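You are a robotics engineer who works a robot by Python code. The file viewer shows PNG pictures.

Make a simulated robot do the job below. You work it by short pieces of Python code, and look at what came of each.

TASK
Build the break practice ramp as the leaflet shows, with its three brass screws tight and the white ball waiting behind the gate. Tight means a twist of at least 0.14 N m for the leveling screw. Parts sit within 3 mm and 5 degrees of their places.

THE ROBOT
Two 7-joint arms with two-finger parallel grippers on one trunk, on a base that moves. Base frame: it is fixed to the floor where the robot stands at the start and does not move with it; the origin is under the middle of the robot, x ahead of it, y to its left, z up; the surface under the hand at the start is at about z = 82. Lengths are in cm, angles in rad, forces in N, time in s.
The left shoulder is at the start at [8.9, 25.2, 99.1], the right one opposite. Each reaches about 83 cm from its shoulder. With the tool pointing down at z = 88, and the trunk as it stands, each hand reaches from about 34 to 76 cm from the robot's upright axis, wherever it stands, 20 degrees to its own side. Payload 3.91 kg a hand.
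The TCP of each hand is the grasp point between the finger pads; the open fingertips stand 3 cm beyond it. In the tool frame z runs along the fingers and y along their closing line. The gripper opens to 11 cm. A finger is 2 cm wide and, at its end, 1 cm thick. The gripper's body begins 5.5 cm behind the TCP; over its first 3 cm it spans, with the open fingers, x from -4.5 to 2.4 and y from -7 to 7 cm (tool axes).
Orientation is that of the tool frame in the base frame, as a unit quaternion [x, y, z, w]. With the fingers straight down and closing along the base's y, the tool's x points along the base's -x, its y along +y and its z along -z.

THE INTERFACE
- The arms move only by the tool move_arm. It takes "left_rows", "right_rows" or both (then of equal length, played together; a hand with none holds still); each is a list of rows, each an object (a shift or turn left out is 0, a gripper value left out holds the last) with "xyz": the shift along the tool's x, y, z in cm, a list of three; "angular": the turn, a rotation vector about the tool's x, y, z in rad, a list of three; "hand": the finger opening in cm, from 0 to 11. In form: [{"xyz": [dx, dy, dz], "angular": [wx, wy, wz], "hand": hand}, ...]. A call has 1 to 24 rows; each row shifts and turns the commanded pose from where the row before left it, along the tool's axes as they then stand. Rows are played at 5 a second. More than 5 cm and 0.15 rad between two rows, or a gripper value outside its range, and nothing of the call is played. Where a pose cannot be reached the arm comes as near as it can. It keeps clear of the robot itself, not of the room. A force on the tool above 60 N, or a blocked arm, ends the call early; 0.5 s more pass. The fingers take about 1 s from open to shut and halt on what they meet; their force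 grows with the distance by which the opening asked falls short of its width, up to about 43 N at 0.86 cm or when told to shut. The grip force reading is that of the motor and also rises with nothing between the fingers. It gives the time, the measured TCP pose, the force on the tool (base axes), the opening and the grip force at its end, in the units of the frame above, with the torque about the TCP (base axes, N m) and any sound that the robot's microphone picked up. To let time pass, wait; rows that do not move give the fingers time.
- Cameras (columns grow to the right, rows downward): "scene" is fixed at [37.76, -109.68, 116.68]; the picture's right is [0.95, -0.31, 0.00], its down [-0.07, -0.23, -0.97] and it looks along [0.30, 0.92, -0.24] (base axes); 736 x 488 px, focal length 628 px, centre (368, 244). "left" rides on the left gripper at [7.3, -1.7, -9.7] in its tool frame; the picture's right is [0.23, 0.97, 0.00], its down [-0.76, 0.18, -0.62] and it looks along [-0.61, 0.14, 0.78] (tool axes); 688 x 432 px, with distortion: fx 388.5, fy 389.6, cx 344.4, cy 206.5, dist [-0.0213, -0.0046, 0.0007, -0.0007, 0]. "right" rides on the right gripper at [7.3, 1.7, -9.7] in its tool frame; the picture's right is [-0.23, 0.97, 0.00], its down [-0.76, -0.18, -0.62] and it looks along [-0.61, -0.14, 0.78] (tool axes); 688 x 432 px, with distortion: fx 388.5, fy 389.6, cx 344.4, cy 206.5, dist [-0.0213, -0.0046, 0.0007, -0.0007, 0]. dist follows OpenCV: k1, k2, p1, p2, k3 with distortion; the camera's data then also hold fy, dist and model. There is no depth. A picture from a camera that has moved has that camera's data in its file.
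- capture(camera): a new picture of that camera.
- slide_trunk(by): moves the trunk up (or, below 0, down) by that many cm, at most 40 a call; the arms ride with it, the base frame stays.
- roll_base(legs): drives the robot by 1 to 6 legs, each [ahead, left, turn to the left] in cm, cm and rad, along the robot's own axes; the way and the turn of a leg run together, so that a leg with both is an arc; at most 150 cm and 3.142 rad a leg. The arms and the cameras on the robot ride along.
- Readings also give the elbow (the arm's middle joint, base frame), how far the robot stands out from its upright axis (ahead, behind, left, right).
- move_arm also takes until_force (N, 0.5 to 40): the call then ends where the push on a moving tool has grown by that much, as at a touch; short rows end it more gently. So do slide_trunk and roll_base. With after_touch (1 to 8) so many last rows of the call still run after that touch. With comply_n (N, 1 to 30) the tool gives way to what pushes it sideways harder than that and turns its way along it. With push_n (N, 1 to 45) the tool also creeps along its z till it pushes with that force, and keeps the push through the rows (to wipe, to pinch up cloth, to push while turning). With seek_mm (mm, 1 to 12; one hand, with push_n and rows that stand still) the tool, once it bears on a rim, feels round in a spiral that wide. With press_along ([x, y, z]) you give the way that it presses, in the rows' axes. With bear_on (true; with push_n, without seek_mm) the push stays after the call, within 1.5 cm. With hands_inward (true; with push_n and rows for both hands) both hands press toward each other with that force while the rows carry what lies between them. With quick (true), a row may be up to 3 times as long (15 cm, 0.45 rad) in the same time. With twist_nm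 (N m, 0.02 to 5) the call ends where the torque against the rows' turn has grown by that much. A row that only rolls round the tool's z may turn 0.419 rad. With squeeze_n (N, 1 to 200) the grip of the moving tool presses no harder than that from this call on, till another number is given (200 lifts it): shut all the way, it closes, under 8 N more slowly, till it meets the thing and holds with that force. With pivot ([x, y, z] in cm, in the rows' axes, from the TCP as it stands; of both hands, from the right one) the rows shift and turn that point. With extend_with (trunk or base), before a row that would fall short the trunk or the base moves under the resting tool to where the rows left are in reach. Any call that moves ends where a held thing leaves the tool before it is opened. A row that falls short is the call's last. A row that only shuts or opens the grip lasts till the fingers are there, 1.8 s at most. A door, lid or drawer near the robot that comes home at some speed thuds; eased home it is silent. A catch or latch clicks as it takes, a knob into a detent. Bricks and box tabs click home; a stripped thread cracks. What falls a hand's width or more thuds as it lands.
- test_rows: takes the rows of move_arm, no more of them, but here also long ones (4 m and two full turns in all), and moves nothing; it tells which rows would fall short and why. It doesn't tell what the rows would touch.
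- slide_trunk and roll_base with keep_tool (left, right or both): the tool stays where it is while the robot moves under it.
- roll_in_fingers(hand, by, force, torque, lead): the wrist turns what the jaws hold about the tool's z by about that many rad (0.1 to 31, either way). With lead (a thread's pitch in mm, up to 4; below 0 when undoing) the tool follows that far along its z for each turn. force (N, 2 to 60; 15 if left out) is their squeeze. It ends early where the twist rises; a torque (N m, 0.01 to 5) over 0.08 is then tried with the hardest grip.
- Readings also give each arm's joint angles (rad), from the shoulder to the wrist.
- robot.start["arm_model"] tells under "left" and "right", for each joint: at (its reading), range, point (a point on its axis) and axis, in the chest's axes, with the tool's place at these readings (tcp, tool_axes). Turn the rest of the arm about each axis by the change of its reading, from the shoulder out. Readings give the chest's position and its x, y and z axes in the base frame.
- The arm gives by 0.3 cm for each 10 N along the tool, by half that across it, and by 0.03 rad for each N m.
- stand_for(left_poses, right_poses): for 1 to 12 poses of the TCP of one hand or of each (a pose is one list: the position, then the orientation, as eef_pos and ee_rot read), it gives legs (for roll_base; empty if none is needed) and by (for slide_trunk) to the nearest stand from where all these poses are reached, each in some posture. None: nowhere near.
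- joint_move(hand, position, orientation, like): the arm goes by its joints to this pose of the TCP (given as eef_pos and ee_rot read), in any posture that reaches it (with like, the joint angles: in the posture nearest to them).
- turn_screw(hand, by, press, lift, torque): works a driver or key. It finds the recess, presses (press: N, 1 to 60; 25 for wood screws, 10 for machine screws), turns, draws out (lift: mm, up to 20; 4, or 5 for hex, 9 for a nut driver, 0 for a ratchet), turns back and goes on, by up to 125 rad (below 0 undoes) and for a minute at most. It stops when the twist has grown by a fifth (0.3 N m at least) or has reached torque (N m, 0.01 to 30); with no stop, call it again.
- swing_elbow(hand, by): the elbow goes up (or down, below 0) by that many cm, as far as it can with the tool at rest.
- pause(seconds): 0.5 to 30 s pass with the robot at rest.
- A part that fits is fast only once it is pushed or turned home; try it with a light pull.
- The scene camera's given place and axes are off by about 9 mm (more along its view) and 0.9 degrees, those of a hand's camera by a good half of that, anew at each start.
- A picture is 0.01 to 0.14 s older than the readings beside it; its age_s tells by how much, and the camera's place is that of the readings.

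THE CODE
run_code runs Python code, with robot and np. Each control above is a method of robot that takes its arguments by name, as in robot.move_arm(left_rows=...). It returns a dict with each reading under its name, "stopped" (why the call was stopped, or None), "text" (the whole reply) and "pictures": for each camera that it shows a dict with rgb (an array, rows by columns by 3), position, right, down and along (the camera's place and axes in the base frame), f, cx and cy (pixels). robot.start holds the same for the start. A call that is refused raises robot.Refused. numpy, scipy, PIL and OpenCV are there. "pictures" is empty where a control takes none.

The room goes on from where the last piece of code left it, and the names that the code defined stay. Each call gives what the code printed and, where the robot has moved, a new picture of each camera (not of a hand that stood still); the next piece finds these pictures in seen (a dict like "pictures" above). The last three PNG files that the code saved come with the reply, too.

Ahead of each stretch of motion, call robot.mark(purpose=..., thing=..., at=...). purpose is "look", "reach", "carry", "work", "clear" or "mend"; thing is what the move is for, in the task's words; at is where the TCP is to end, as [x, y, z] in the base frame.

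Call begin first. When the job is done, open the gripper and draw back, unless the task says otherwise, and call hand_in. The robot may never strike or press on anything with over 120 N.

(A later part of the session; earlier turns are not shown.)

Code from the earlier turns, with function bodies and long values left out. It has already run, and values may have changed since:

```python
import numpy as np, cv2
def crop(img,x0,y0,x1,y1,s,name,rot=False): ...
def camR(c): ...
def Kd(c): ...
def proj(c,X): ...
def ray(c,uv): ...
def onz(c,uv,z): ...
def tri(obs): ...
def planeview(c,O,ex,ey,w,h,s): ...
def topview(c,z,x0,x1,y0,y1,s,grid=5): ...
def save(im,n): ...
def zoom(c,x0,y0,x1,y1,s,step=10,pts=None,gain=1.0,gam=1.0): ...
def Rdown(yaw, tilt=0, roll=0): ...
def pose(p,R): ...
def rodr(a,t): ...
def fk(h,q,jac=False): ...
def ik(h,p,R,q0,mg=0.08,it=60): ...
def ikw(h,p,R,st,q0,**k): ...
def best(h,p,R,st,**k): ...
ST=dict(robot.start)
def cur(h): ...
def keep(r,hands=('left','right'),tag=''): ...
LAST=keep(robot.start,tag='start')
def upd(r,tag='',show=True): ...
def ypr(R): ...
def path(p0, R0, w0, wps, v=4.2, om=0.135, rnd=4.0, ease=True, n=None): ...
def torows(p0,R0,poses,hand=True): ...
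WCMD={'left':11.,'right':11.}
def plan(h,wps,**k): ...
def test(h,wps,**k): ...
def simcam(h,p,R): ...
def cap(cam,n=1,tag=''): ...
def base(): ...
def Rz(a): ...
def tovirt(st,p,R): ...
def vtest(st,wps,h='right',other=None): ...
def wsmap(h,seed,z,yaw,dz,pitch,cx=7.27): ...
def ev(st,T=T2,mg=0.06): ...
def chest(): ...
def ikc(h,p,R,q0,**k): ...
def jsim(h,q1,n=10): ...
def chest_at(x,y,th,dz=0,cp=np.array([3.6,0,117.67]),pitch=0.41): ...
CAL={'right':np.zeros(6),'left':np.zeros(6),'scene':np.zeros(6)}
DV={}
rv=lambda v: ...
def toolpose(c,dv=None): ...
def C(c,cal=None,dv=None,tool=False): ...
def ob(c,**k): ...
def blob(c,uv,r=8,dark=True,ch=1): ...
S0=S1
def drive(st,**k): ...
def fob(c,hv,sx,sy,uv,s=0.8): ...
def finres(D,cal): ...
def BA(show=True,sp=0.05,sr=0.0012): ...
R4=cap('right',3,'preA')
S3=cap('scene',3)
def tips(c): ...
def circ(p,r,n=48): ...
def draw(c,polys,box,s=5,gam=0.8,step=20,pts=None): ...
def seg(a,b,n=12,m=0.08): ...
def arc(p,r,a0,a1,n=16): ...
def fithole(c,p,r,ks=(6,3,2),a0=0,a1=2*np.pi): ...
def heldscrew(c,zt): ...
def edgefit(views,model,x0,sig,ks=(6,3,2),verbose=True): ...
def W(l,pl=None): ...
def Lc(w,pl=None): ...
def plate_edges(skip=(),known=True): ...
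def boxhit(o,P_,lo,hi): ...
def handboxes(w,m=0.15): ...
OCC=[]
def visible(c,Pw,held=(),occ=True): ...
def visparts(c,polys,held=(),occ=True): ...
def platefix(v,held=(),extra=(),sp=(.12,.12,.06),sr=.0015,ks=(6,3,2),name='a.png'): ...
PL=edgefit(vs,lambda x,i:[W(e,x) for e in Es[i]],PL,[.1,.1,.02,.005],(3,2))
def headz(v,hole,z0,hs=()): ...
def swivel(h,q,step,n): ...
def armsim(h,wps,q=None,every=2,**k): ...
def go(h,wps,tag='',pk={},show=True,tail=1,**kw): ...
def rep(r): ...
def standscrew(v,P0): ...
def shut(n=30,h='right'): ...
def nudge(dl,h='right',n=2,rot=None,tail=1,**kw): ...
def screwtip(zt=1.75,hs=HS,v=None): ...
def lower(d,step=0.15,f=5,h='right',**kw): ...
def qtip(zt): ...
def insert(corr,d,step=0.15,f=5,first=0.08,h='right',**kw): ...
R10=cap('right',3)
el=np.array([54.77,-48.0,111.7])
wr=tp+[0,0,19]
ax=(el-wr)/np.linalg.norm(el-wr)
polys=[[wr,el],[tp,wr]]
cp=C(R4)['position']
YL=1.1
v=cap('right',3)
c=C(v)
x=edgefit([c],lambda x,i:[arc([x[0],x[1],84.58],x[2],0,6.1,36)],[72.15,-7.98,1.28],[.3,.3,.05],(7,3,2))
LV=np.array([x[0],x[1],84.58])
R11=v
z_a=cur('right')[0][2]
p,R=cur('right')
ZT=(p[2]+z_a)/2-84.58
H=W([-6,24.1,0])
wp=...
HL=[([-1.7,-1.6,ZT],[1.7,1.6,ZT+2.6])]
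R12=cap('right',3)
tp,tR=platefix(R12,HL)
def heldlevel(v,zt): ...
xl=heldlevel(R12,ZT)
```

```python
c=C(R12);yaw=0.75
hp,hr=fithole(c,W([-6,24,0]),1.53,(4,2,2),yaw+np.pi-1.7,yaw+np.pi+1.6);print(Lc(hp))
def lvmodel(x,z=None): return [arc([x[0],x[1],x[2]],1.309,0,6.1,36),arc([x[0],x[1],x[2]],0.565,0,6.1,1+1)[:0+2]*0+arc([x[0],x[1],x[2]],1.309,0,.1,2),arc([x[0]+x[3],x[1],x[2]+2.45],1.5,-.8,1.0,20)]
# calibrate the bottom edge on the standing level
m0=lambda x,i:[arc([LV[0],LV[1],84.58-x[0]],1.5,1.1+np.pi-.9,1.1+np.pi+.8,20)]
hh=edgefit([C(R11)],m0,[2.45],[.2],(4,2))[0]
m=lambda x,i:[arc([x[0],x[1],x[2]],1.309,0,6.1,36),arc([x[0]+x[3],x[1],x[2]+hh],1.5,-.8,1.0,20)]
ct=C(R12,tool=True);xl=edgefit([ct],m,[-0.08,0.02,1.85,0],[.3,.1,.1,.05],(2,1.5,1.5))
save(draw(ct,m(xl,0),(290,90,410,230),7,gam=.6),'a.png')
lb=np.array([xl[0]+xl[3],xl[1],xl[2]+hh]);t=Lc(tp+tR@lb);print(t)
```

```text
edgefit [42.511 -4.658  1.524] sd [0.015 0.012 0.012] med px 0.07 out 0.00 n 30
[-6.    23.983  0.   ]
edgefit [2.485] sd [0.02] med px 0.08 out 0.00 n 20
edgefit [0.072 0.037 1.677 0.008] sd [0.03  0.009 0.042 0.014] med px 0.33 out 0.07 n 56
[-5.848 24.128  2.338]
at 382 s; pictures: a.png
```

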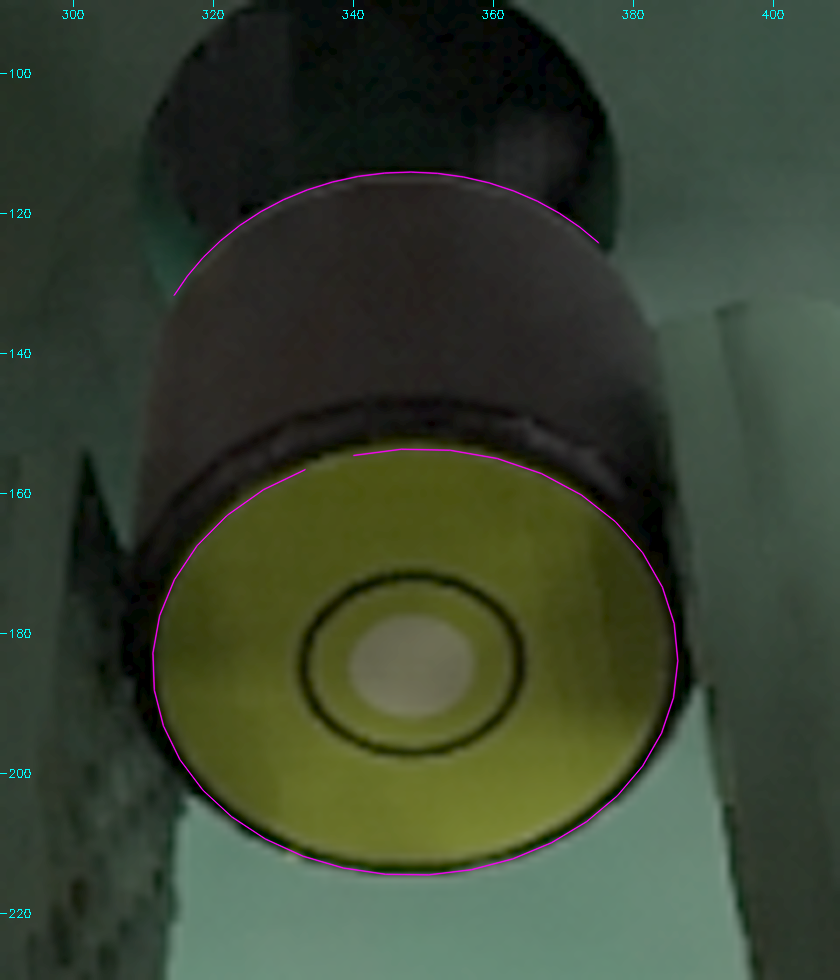

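```python
d0=(LV-C(R11)['position'])@C(R11)['along'];print(d0,proj(C(R11),LV))
for k in(1.138,1.145):
    v=ray(ct,(348.4,184.3));X=ct['position']+v*(d0/k)/(v@ct['along']);print(X)
for z in(1.8,1.885):
    X=onz(ct,(348.4,184.3),z);print(X,'bottom edge px',proj(ct,X+[1.5*np.cos(.2),1.5*np.sin(.2),hh]))
S10=cap('scene',6);u=proj(C(S10),tp+[0,0,-3])
X=onz(ct,(348.4,184.3),1.85)
save(draw(C(S10),[circ(tp+tR@(X+[0,0,hh]),1.5),circ(hp,1.52)],(u[0]-25,u[1]-25,u[0]+25,u[1]+30),16,step=5,gam=.6),'a.png')
```

```text
15.752114064347756 [347.369 149.623]
[-0.039  0.001  1.934]
[0.01  0.01  1.865]
[0.056 0.02  1.8  ] bottom edge px [346.192 113.298]
[-0.005  0.008  1.885] bottom edge px [346.208 113.801]
at 382 s; pictures: a.png
```

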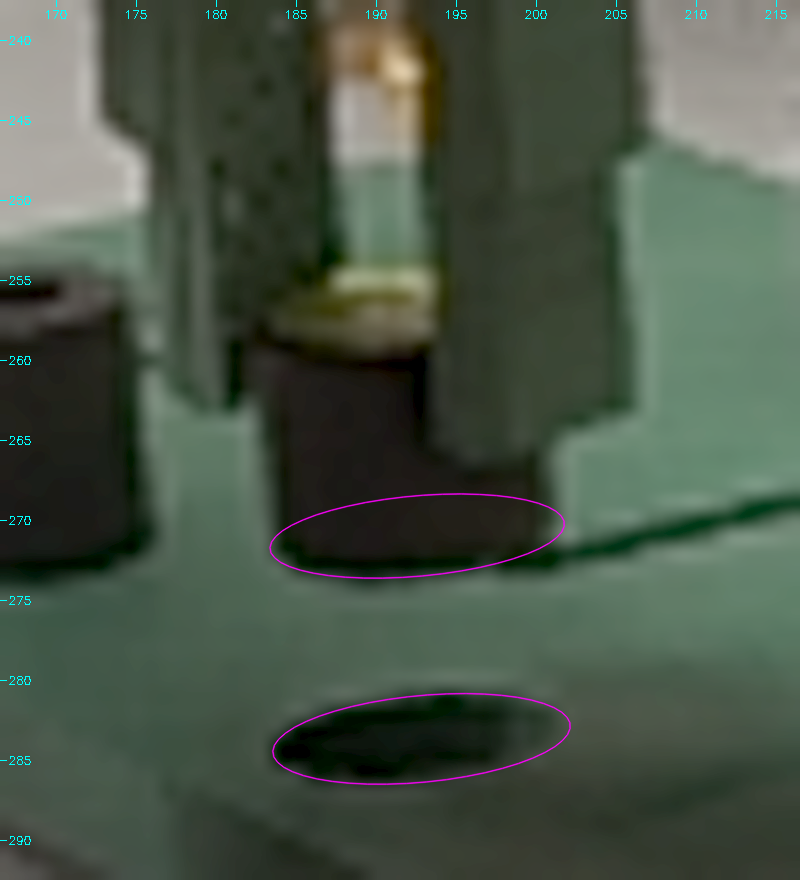

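```python
import io,contextlib
def quiet(f,*a,**k):
    with contextlib.redirect_stdout(io.StringIO()): return f(*a,**k)
def where(pt,held,v=None,**k):
    v=v or cap('right',2); tp,tR=quiet(platefix,v,held,**k); t=Lc(tp+np.array(pt)@tR.T); print('local',t,'dv',DV[v['id']][:3],'ypr',ypr(tR)-[PL[3],0,0]); return t
lb=np.array([-0.03,0,4.38]);T_=np.array([-6,23.99])
t=where(lb,HL,R12)
r=nudge([T_[0]-t[0],T_[1]-t[1],0.25-t[2]],n=3,tail=2);t=where(lb,HL)
if np.linalg.norm(t[:2]-T_)<0.2:
    r=insert(T_-t[:2],1.9,first=0.03,f=6);t=where(lb,HL)
```

```text
local [-5.733 24.127  2.121] dv [ 0.043  0.025 -0.059] ypr [0.31  0.003 0.001]
t=382.9 stopped=None
 right p=[42.4  -4.7  88.61] ypr=[0.749 0.004 0.   ] w=2.84 g=20.6 F=[-0.1, 0.7, -0.8] T=[0.02, -0.03, 0.02]
  > right_mean force: [-0.08, -0.19, -0.46]
local [-6.079 23.999  0.214] dv [ 0.004 -0.012 -0.016] ypr [0.31  0.004 0.001]
t=386.2 stopped=stopped in row 14 (right hand): the force on the tool changed by as much as was asked; the commanded pose now lies on the row's line, as far along as the tool got
 right p=[42.44 -4.65 87.12] ypr=[0.749 0.004 0.   ] w=2.84 g=20.9 F=[-0.7, 0.0, 0.3] T=[0.04, 0.0, 0.01]
local [-6.038 23.989 -1.278] dv [ 0.002 -0.053 -0.018] ypr [0.31  0.004 0.001]
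at 386 s; pictures: scene, right, a.png
```

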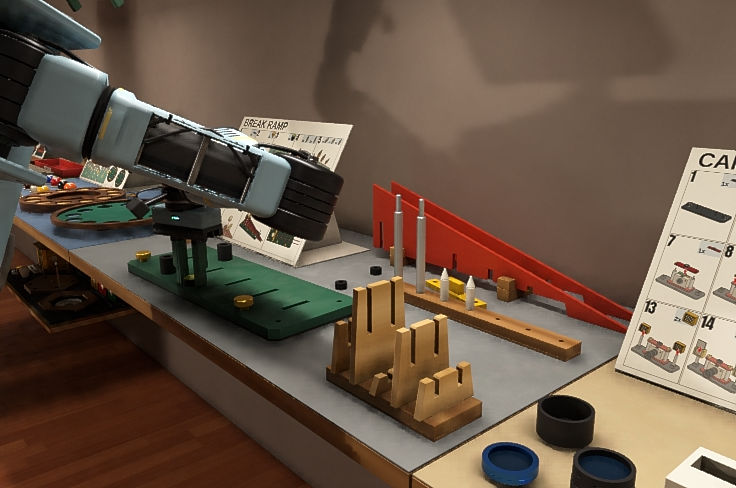

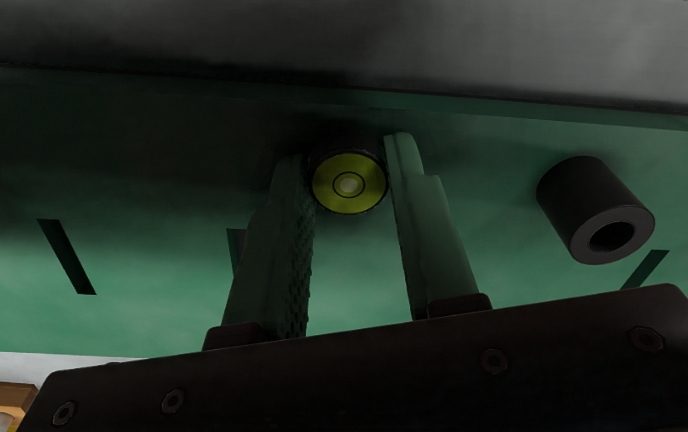

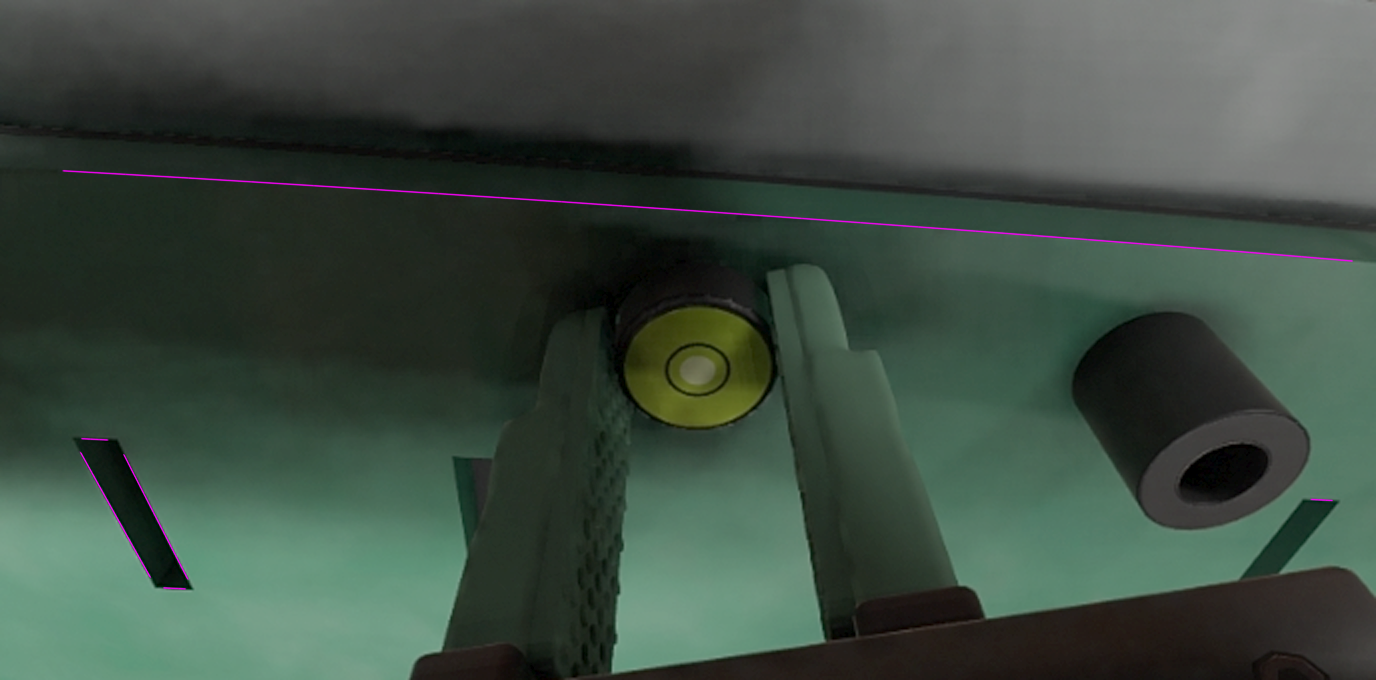

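```python
robot.mark(purpose='clear',thing='bubble level',at=[42.44,-4.65,87.3])
r=upd(robot.move_arm(right_rows=[{'hand':3.7},{'xyz':[0,0,0]}]));WCMD['right']=3.7
def ringcenter(v,uv):
    # centre of the white bubble
    im=v['rgb'][...,2].astype(float);x,y=int(uv[0]),int(uv[1]);w=im[y-16:y+17,x-16:x+17]
    a=np.clip((w-np.percentile(w,40))/(np.percentile(w,90)-np.percentile(w,40))-.3,0,.4);yy,xx=np.mgrid[-16:17,-16:17]
    return np.array([x+(a*xx).sum()/a.sum(),y+(a*yy).sum()/a.sum()])
def levtop(v,z0=85.2):
    where([0,0,3],[([-1.7,-1.6,0],[1.7,1.6,3.5])],v);c=C(v);H=W([-6,23.99,0]);uv=ringcenter(v,proj(c,H+[0,0,z0-84]))
    zs=np.arange(84,87,.01);e=[np.linalg.norm(proj(c,[H[0],H[1],z])-uv) for z in zs];print('level top',zs[np.argmin(e)]-84,min(e),uv)
levtop(LAST['right']);levtop(cap('right',2))
```

```text
t=387.0 stopped=None
 right p=[42.44 -4.65 87.12] ypr=[0.749 0.004 0.   ] w=3.64 g=0.0 F=[-0.3, 1.0, -0.4] T=[-0.02, 0.0, -0.01]
  > right_mean force: [0.22, -0.14, 0.29]
local [-6.072 23.977  0.101] dv [ 0.002 -0.053 -0.018] ypr [0.31  0.004 0.001]
level top 1.1700000000005986 0.16009130792009552 [348.227 185.15 ]
local [-6.067 23.966  0.089] dv [ 0.012 -0.062 -0.03 ] ypr [0.311 0.004 0.001]
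level top 1.1800000000006037 0.07264095336959667 [348.689 185.529]
at 387 s; pictures: scene, right, a.png
```

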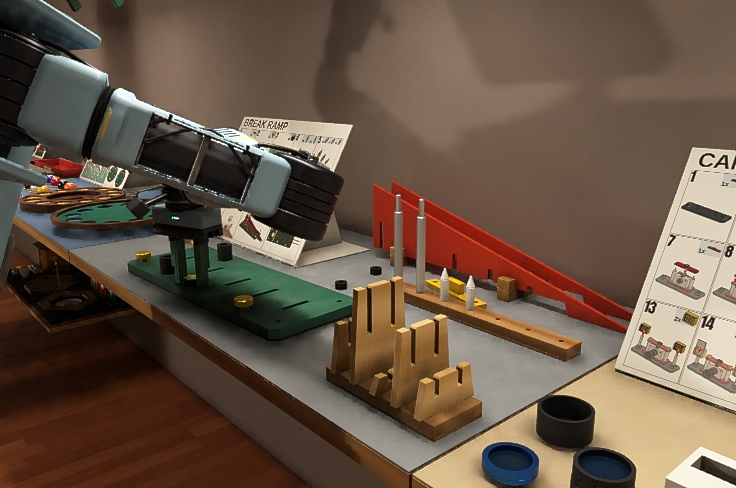

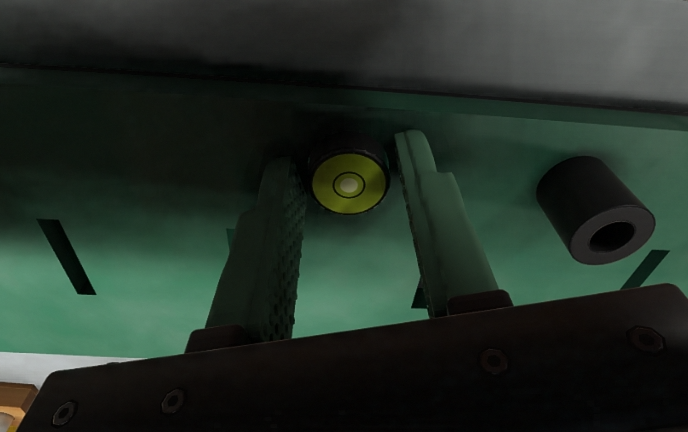

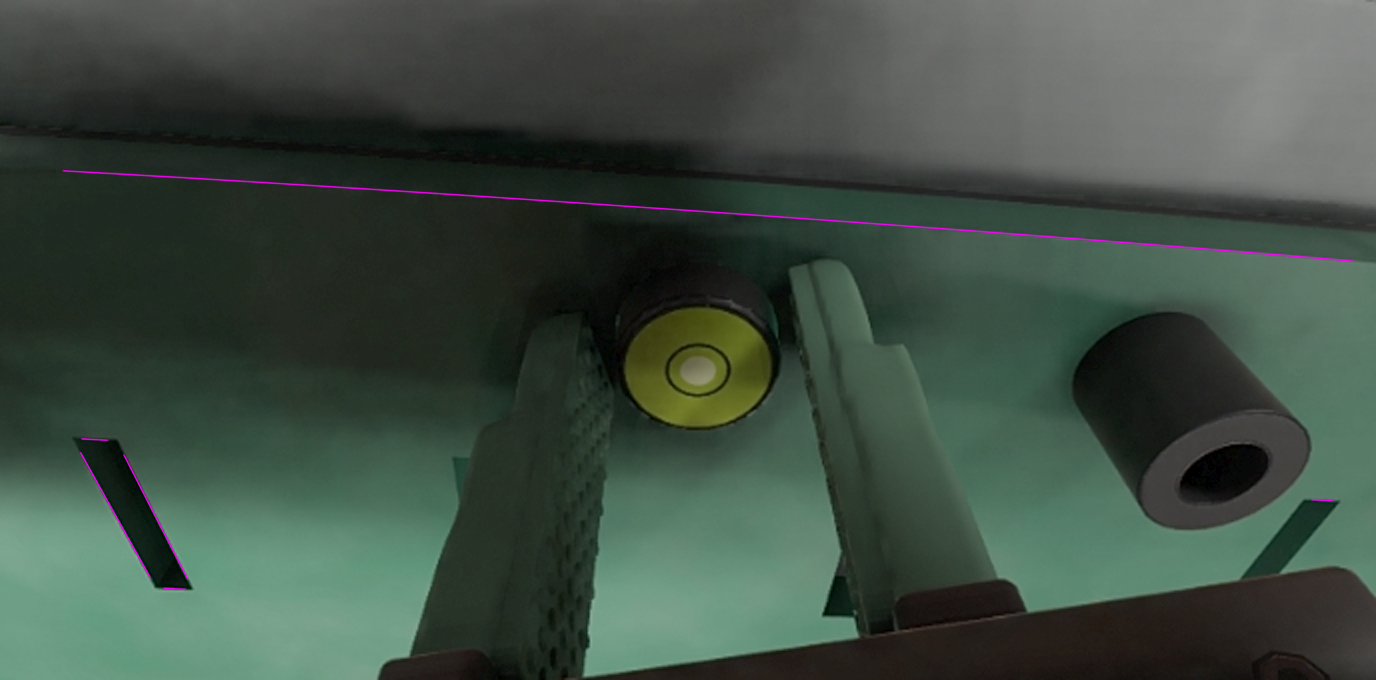

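```python
p,R=cur('right')
robot.mark(purpose='work',thing='bubble level',at=[p[0],p[1],88.1])
rows=[{'xyz':[0,0,-0.8]},{'xyz':[0,0,-0.8]},{'xyz':[0,0,0],'hand':1.8},{'hand':0.6}]
r=upd(robot.move_arm(right_rows=rows),show=False);WCMD['right']=0.6
r=lower(1.8,step=0.12,f=15)
where([0,0,3],[([-1.7,-1.6,0],[1.7,1.6,4.5])])
```

```text
t=392.4 stopped=stopped in row 11 (right hand): the force on the tool changed by as much as was asked; the commanded pose now lies on the row's line, as far along as the tool got
 right p=[42.48 -4.73 88.12] ypr=[ 0.747 -0.     0.   ] w=0.63 g=0.0 F=[0.0, -0.3, 0.3] T=[0.04, -0.01, 0.01]
local [-6.089 24.06   1.222] dv [-0.083  0.104  0.102] ypr [ 0.309  0.    -0.   ]
at 392 s; pictures: scene, right, a.png
```

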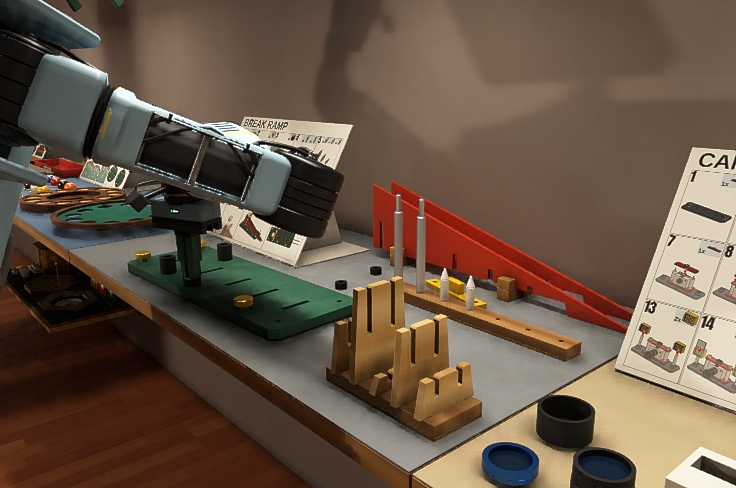

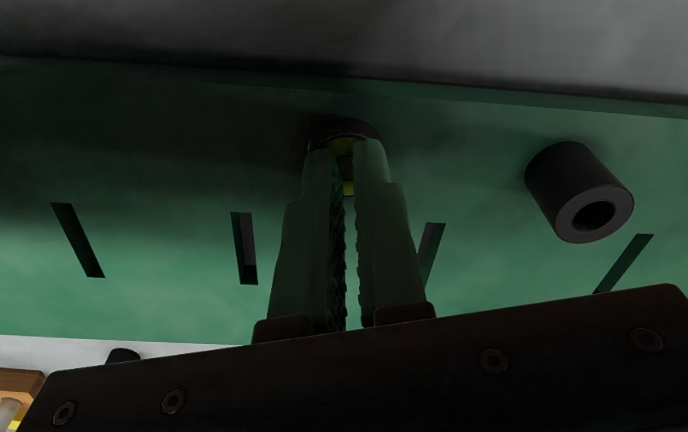

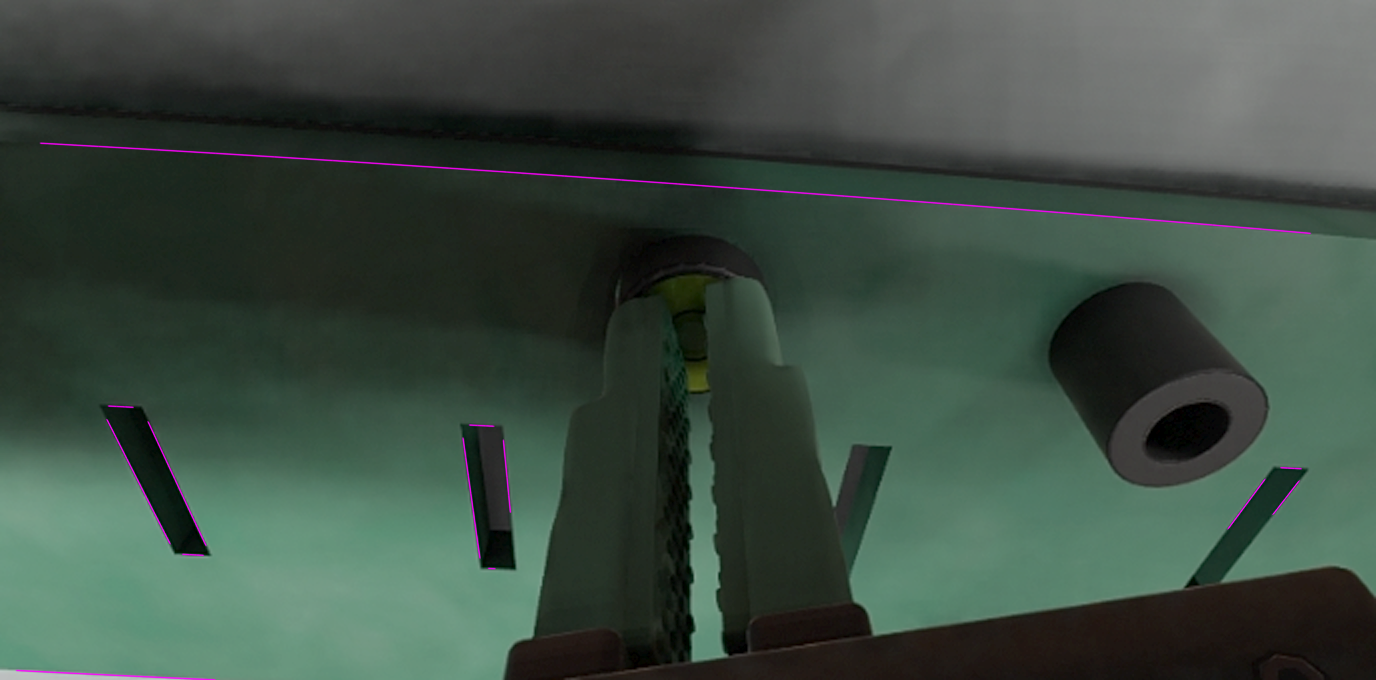

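```python
v=LAST['right'];c=C(v)
for h in(1.2,1.4,1.6,1.8): print(h,Lc(onz(c,(250.5,264.7),84-h)))
for uv in[(426,222.5),(445.5,223.5)]:print(Lc(onz(c,uv,84)))
H=W([-6,23.99,0])
print([ (z,proj(c,H+[0,0,z]).round(1)) for z in(0.9,1.18)])
a=draw(C(R12),[circ(H-[0,0,h],1.524) for h in(1.3,)],(300,78,390,140),9,step=10,gam=.45)
b=zoom(R12,300,78,390,140,9,10,gam=.45)
save(np.hstack([a,b]),'a.png');save(zoom(v,300,110,390,210,7,10,gam=.6),'b.png')
```

```text
1.2 [ 2.32  19.392 -1.2  ]
1.4 [ 2.544 19.34  -1.4  ]
1.6 [ 2.768 19.289 -1.6  ]
1.8 [ 2.992 19.237 -1.8  ]
[-2.474 28.052 -0.   ]
[-2.476 28.981 -0.   ]
[(0.9, array([345.5, 164. ])), (1.18, array([345.6, 168.1]))]
at 392 s; pictures: a.png, b.png
```

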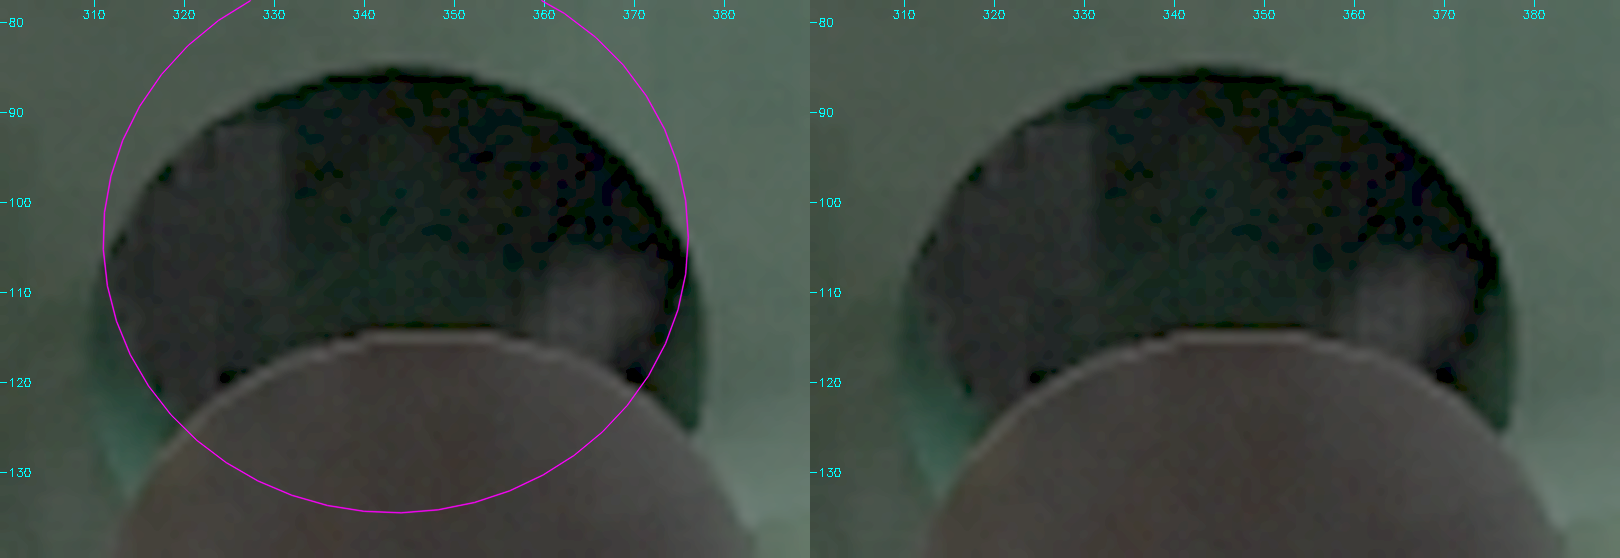

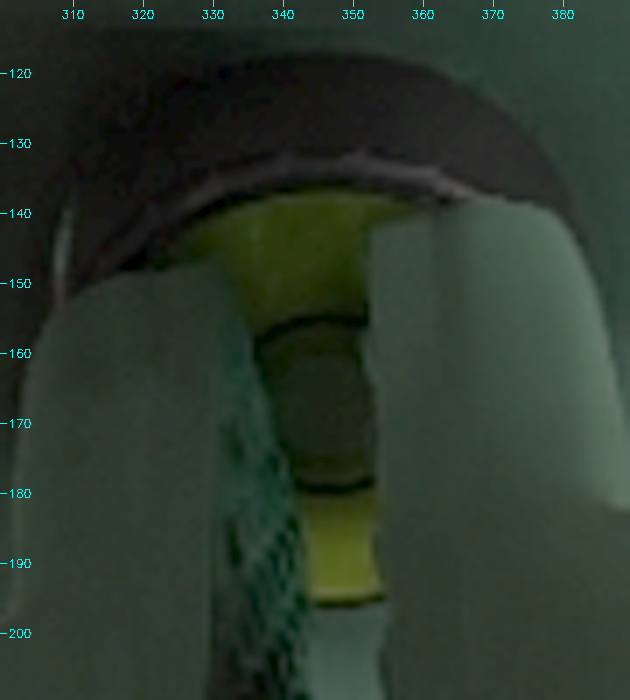

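```python
OCC.append(([-7.6,22.4,0],[-4.4,25.6,1.2]));SKIP=['pocket','h1','h3','h2']
save(zoom(S0,320,270,490,445,7,10),'a.png')
p,R=cur('right');print(ST['right_joint angles'],ST['right_elbow'])
wp=[(p+[0,0,6],None,1.5),([50,-25,101],Rdown(0.55),3.0),([59,-44,100.5],Rdown(0.38),4.5),([61.1,-45.8,99.3],None,None)]
test('right',wp,v=3.8);armsim('right',wp,every=2)
```

```text
[1.484, 0.595, -1.349, 2.168, 1.187, -1.737, 1.347] [55.43, -32.23, 103.54]
16 rows: every row is in reach
[42.5 -4.7 89.7] elbow [ 55.4 -32.4 104. ] [ 1.5   0.6  -1.33  2.18  1.22 -1.76  1.35] 0.0
[43.4 -7.1 94.9] elbow [ 56.4 -34.1 106.6] [ 1.57  0.67 -1.23  2.26  1.37 -1.83  1.39] 0.0
[ 46.  -14.1  97.3] elbow [ 55.9 -42.4 109.1] [ 1.57  0.92 -1.13  2.4   1.48 -1.82  1.35] 0.0
[ 48.6 -21.2  99.7] elbow [ 52.8 -51.1 112.5] [ 1.56  1.21 -1.03  2.46  1.59 -1.77  1.22] 0.0
[ 51.5 -28.2 100.9] elbow [ 47.  -58.6 116.5] [ 1.53  1.52 -0.98  2.44  1.66 -1.67  1.  ] 0.0
[ 54.9 -35.3 100.7] elbow [ 40.8 -62.8 120.3] [ 1.49  1.78 -1.03  2.34  1.68 -1.54  0.73] 0.0
[ 58.3 -42.5 100.5] elbow [ 36.7 -64.4 122.4] [ 1.48  1.93 -1.11  2.18  1.7  -1.46  0.5 ] 0.0
[ 61.1 -45.8  99.3] elbow [ 36.8 -64.4 122.4] [ 1.47  1.93 -1.15  2.05  1.69 -1.42  0.37] 0.0
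at 392 s; pictures: scene, a.png
```

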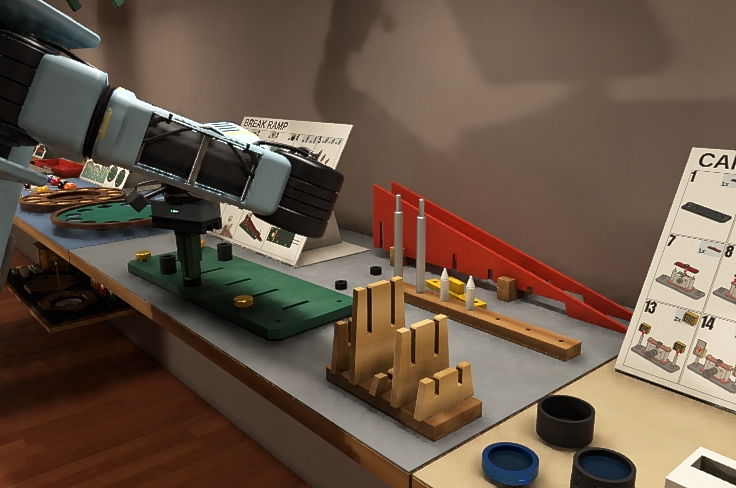

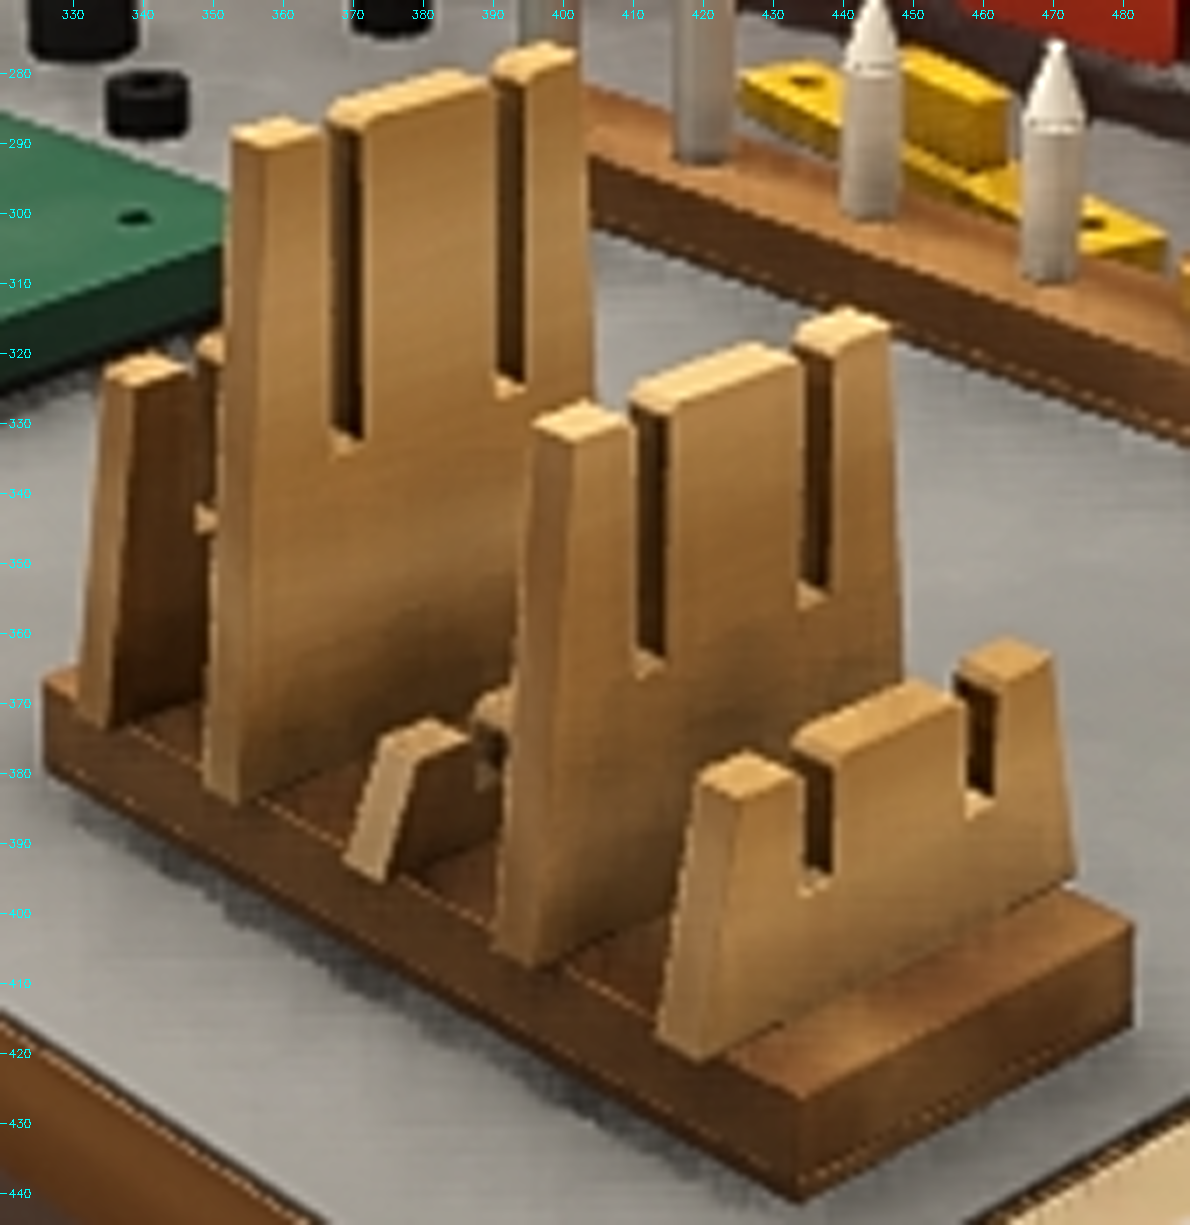

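```python
wp=[(p+[0,0,6],None,1.5),([53,-24,101],Rdown(0.55),3.0),([59.5,-43,101],Rdown(0.38),3.2),([61.1,-45.8,99.5],None,None)]
robot.mark(purpose='reach',thing='tallest rib',at=[61.1,-45.8,94.5])
r=go('right',wp,pk=dict(v=3.8),tail=2)
R13=cap('right',3);S11=cap('scene',3)
save(zoom(R13,150,0,520,300,4,20,gam=.8),'a.png')
```

```text
t=396.0 stopped=None
 right p=[ 61.24 -45.81  99.72] ypr=[ 0.382  0.002 -0.   ] w=3.13 g=0.0 F=[-0.7, -0.7, 1.0] T=[0.03, 0.02, 0.01]
  > right_mean force: [0.27, 0.03, 0.16]
  q [1.628, 1.904, -1.264, 2.044, 1.658, -1.496, 0.375] elbow [36.77, -64.62, 120.56]
at 396 s; pictures: scene, right, a.png
```

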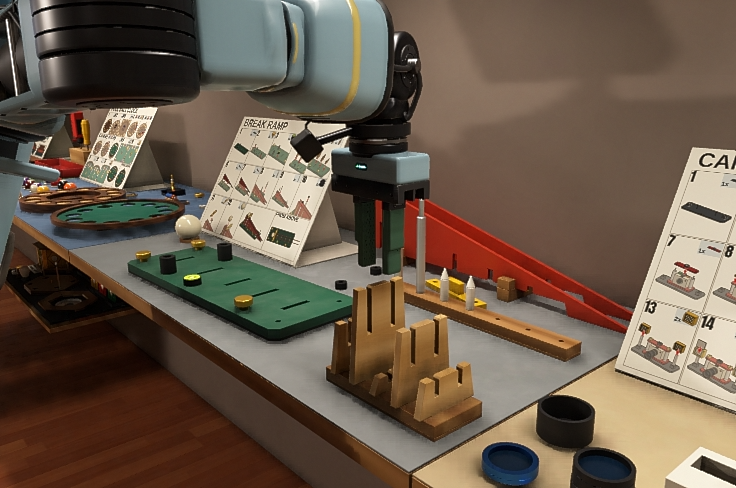

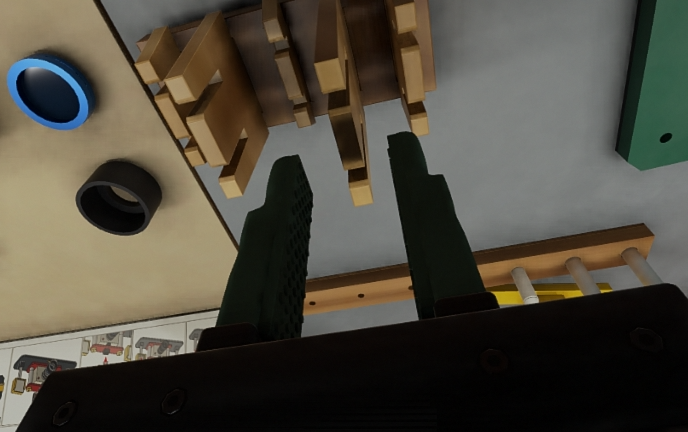

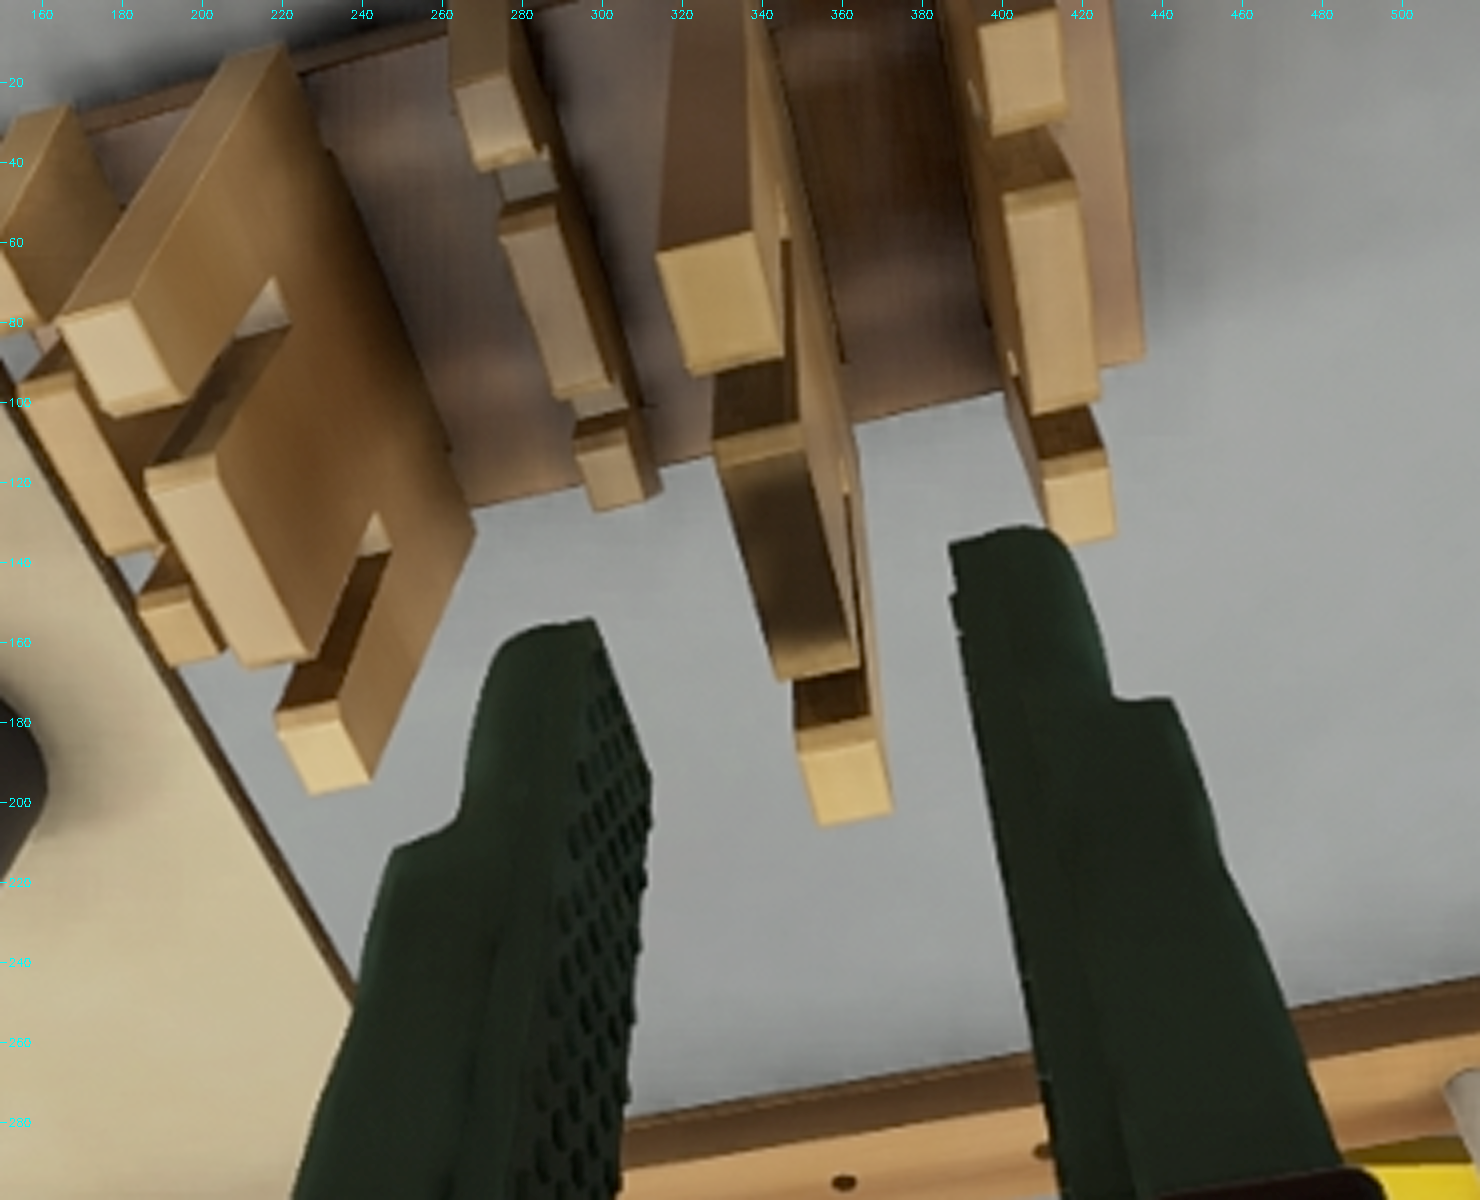

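```python
cs,cr=C(S0),C(R13)
pairs={'T nearR':((356.8,291),(313.7,63)),'T nearL':((352.5,288.5),(337.7,57)),'T farR':((402.3,277.3),(354.3,206)),
'2 nearR':((400.7,332.8),(164.5,78.5)),'2 nearL':((395.6,329.8),(182,74.3)),'2 farR':((446.7,316),(227.3,198.3)),'2 botNearL':((390,404),(219.5,10.5)),'2 botNearR':((395.5,407.8),(208.5,13.5)),
'3 nearR':((338.3,325),(394,6.5)),'5 nearR':((378.7,378),(263,21.3)),'4 farR':((470,363.7),(192.5,165.7))}
Q={}
for n,(a,b) in pairs.items():
    Q[n],e=tri([(cs,a),(cr,b)]);print(n,Q[n],(Q[n]-[61.1,-45.8,84])@Rz(0.381),e)
```

```text
T nearR [ 58.158 -47.482  94.736] [-3.356 -0.468 10.736] [array([ 0.8, -0.3]), array([ 0.7, -2.6])]
T nearL [ 57.865 -46.658  94.774] [-3.323  0.406 10.774] [array([ 0.3, -0.1]), array([ 0.3, -1. ])]
T farR [ 64.516 -44.933  94.848] [ 3.494 -0.466 10.848] [array([ 0.4, -0.3]), array([ 0.3, -1.2])]
2 nearR [ 60.755 -54.021  92.013] [-3.378 -7.503  8.013] [array([ 0.7, -0.4]), array([ 0.3, -1.8])]
2 nearL [ 60.47  -53.225  92.056] [-3.346 -6.658  8.056] [array([ 0.4, -0.2]), array([ 0.2, -1.1])]
2 farR [ 67.165 -51.485  92.085] [ 3.517 -7.533  8.085] [array([ 0.5, -0.4]), array([ 0.3, -1.3])]
2 botNearL [ 59.746 -53.523  83.792] [-4.129 -6.666 -0.208] [array([ 0.4, -0.1]), array([ 0.2, -0.8])]
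2 botNearR [ 60.073 -54.229  83.646] [-4.087 -7.443 -0.354] [array([ 0.2, -0.1]), array([ 0.1, -0.4])]
3 nearR [ 56.867 -44.206  89.637] [-3.337  3.053  5.637] [array([ 0.6, -0.1]), array([ 0.7, -1.7])]
5 nearR [ 59.503 -50.691  85.525] [-3.301 -3.947  1.525] [array([ 0.5, -0.2]), array([ 0.3, -1.1])]
4 farR [ 68.46  -54.749  87.63 ] [  3.504 -11.044   3.63 ] [array([ 0.4, -0.3]), array([ 0.2, -0.8])]
at 396 s; pictures: none, as the robot has not moved
```

```python
for n,(a,b) in pairs.items():
    n=n.replace(' ','');ob(S0,**{n:a});ob(R13,**{n:b})
ob(R13,pinF=blob(R13,(666,138),9))
ob(R11,col2=(346.6,221.3),gateL=blob(R11,(78,161),16,ch=0));ob(R10,col1=(194,45.5,1),gateL=blob(R10,(25,251),14,ch=0))
cal_old={k:v.copy() for k,v in CAL.items()}
BA(['pinF','pinN','h3','col1','col2','gateL','gateR','postA','postB','TnearR','TnearL','TfarR','2nearR','2botNearL','3nearR','5nearR','4farR']);print(DV[R13['id']])
def ribedges(H,a=3.42,b=4.2,t=.435,which='top'):
    E=[]
    for s in(-1,1):
        for x0,x1 in((-a,-2.15),(-1.15,1.15),(2.15,a)): E.append(seg([x0,s*t,H],[x1,s*t,H],7,.1))
        E.append(seg([s*a,-t,H],[s*a,t,H],6,.15))
        E.append(seg([-a,s*t,H],[-b,s*t,0],16,.04))
    return E
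def place(E,x):  # x: px,py,pz,yaw,(roll about x),(pitch about y)
    R=Rz(x[3])@rv([x[4],x[5],0]) if len(x)>4 else Rz(x[3]); return [e@R.T+x[:3] for e in E]
cr=C(R13);cs=C(S0)
HT=11.1
def mT(x,i):
    E=ribedges(HT,x[6],4.2,x[7])
    if i==1: E=[E[k] for k in(0,1,2,3,4,5,6,7,8,9)]
    return place(E,x[:6])
xT=edgefit([cr,cs],mT,[61.15,-45.8,83.7,.381,0,0,3.42,.435],[.2,.2,.1,.02,.01,.003,.05,.03],(4,2,1.5))
save(np.hstack([draw(cr,mT(xT,0),(290,0,400,220),4),draw(cs,mT(xT,1),(330,275,420,385),8)]),'a.png')
```

```text
right [ 0.627 -0.082  0.422] [ -6.877 -11.039   1.534] sd [0.04  0.027 0.094] [1.413 1.377 1.327]
left [-0.123 -0.103 -0.47 ] [ 5.828 -5.9    2.156] sd [0.247 0.246 0.353] [5.218 5.333 5.02 ]
scene [ 0.877 -0.223  0.743] [ -9.861  13.855 -13.222] sd [0.166 0.186 0.258] [2.628 2.726 1.801]
2botNearL [ 59.746 -53.527  83.861] sd [0.07 0.07 0.14] 7:0.0 54:0.0
2nearR   [ 60.781 -54.019  92.063] sd [0.07 0.07 0.13] 7:0.3 54:0.1
3nearR   [ 56.885 -44.247  89.713] sd [0.06 0.06 0.14] 7:0.4 54:0.1
4farR    [ 68.459 -54.746  87.665] sd [0.08 0.07 0.13] 7:0.0 54:0.0
5nearR   [ 59.51  -50.702  85.593] sd [0.07 0.06 0.14] 7:0.2 54:0.1
TfarR    [ 64.518 -44.94   94.865] sd [0.08 0.06 0.12] 7:0.0 54:0.0
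TnearL   [ 57.853 -46.672  94.822] sd [0.06 0.05 0.14] 7:0.4 54:0.1
TnearR   [ 58.193 -47.5    94.794] sd [0.06 0.05 0.14] 7:0.6 54:0.2
col1     [66.955 -9.79  83.264] sd [0.07 0.05 0.15] 7:0.1 6:0.4 2:0.4 8:0.3 45:0.7
col2     [75.411 -4.112 83.317] sd [0.1  0.11 0.18] 8:0.7 7:0.0 47:0.2
gateL    [ 82.597 -14.879  83.   ] sd [0.08 0.05 0.12] 8:0.0 7:0.4 9:0.6 47:0.1 45:0.1
gateR    [ 84.35  -26.338  82.968] sd [0.08 0.07 0.13] 8:0.2 7:0.4 9:0.3 11:0.3
h3       [ 48.94  -19.865  84.062] sd [0.07 0.05 0.15] 7:0.3 1:0.1 6:0.1 14:0.1
pinF     [ 63.352 -21.386  84.076] sd [0.06 0.06 0.12] 7:0.1 1:0.4 6:0.1 8:0.4 54:0.1
pinN     [ 52.879 -26.289  84.016] sd [0.07 0.05 0.13] 7:0.3 1:0.1 6:0.4 14:0.2
postA    [ 75.142 -16.376  99.056] sd [0.09 0.07 0.13] 7:0.0 6:0.2 8:0.2
postB    [ 77.042 -21.209  99.07 ] sd [0.06 0.06 0.11] 7:0.2 6:0.1 8:0.2 9:0.0
cost 28.1 n 100 fin [-0.3  1.   0.1 -0.3 -0.6  0.3  0.5 -0.1  0.2 -0.1 -0.   0.3 -0.1 -0.1 -0.5 -0.5 -0.5 -0.4 -0.8  0.1 -0.8  0.2  1.2]
[-0.031 -0.001 -0.021 -0.     0.     0.   ]
edgefit [ 61.214 -45.813  83.731   0.384  -0.001  -0.      3.429   0.45 ] sd [0.02  0.023 0.013 0.002 0.002 0.002 0.011 0.004] med px 0.16 out 0.03 n 161
at 396 s; pictures: a.png
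```

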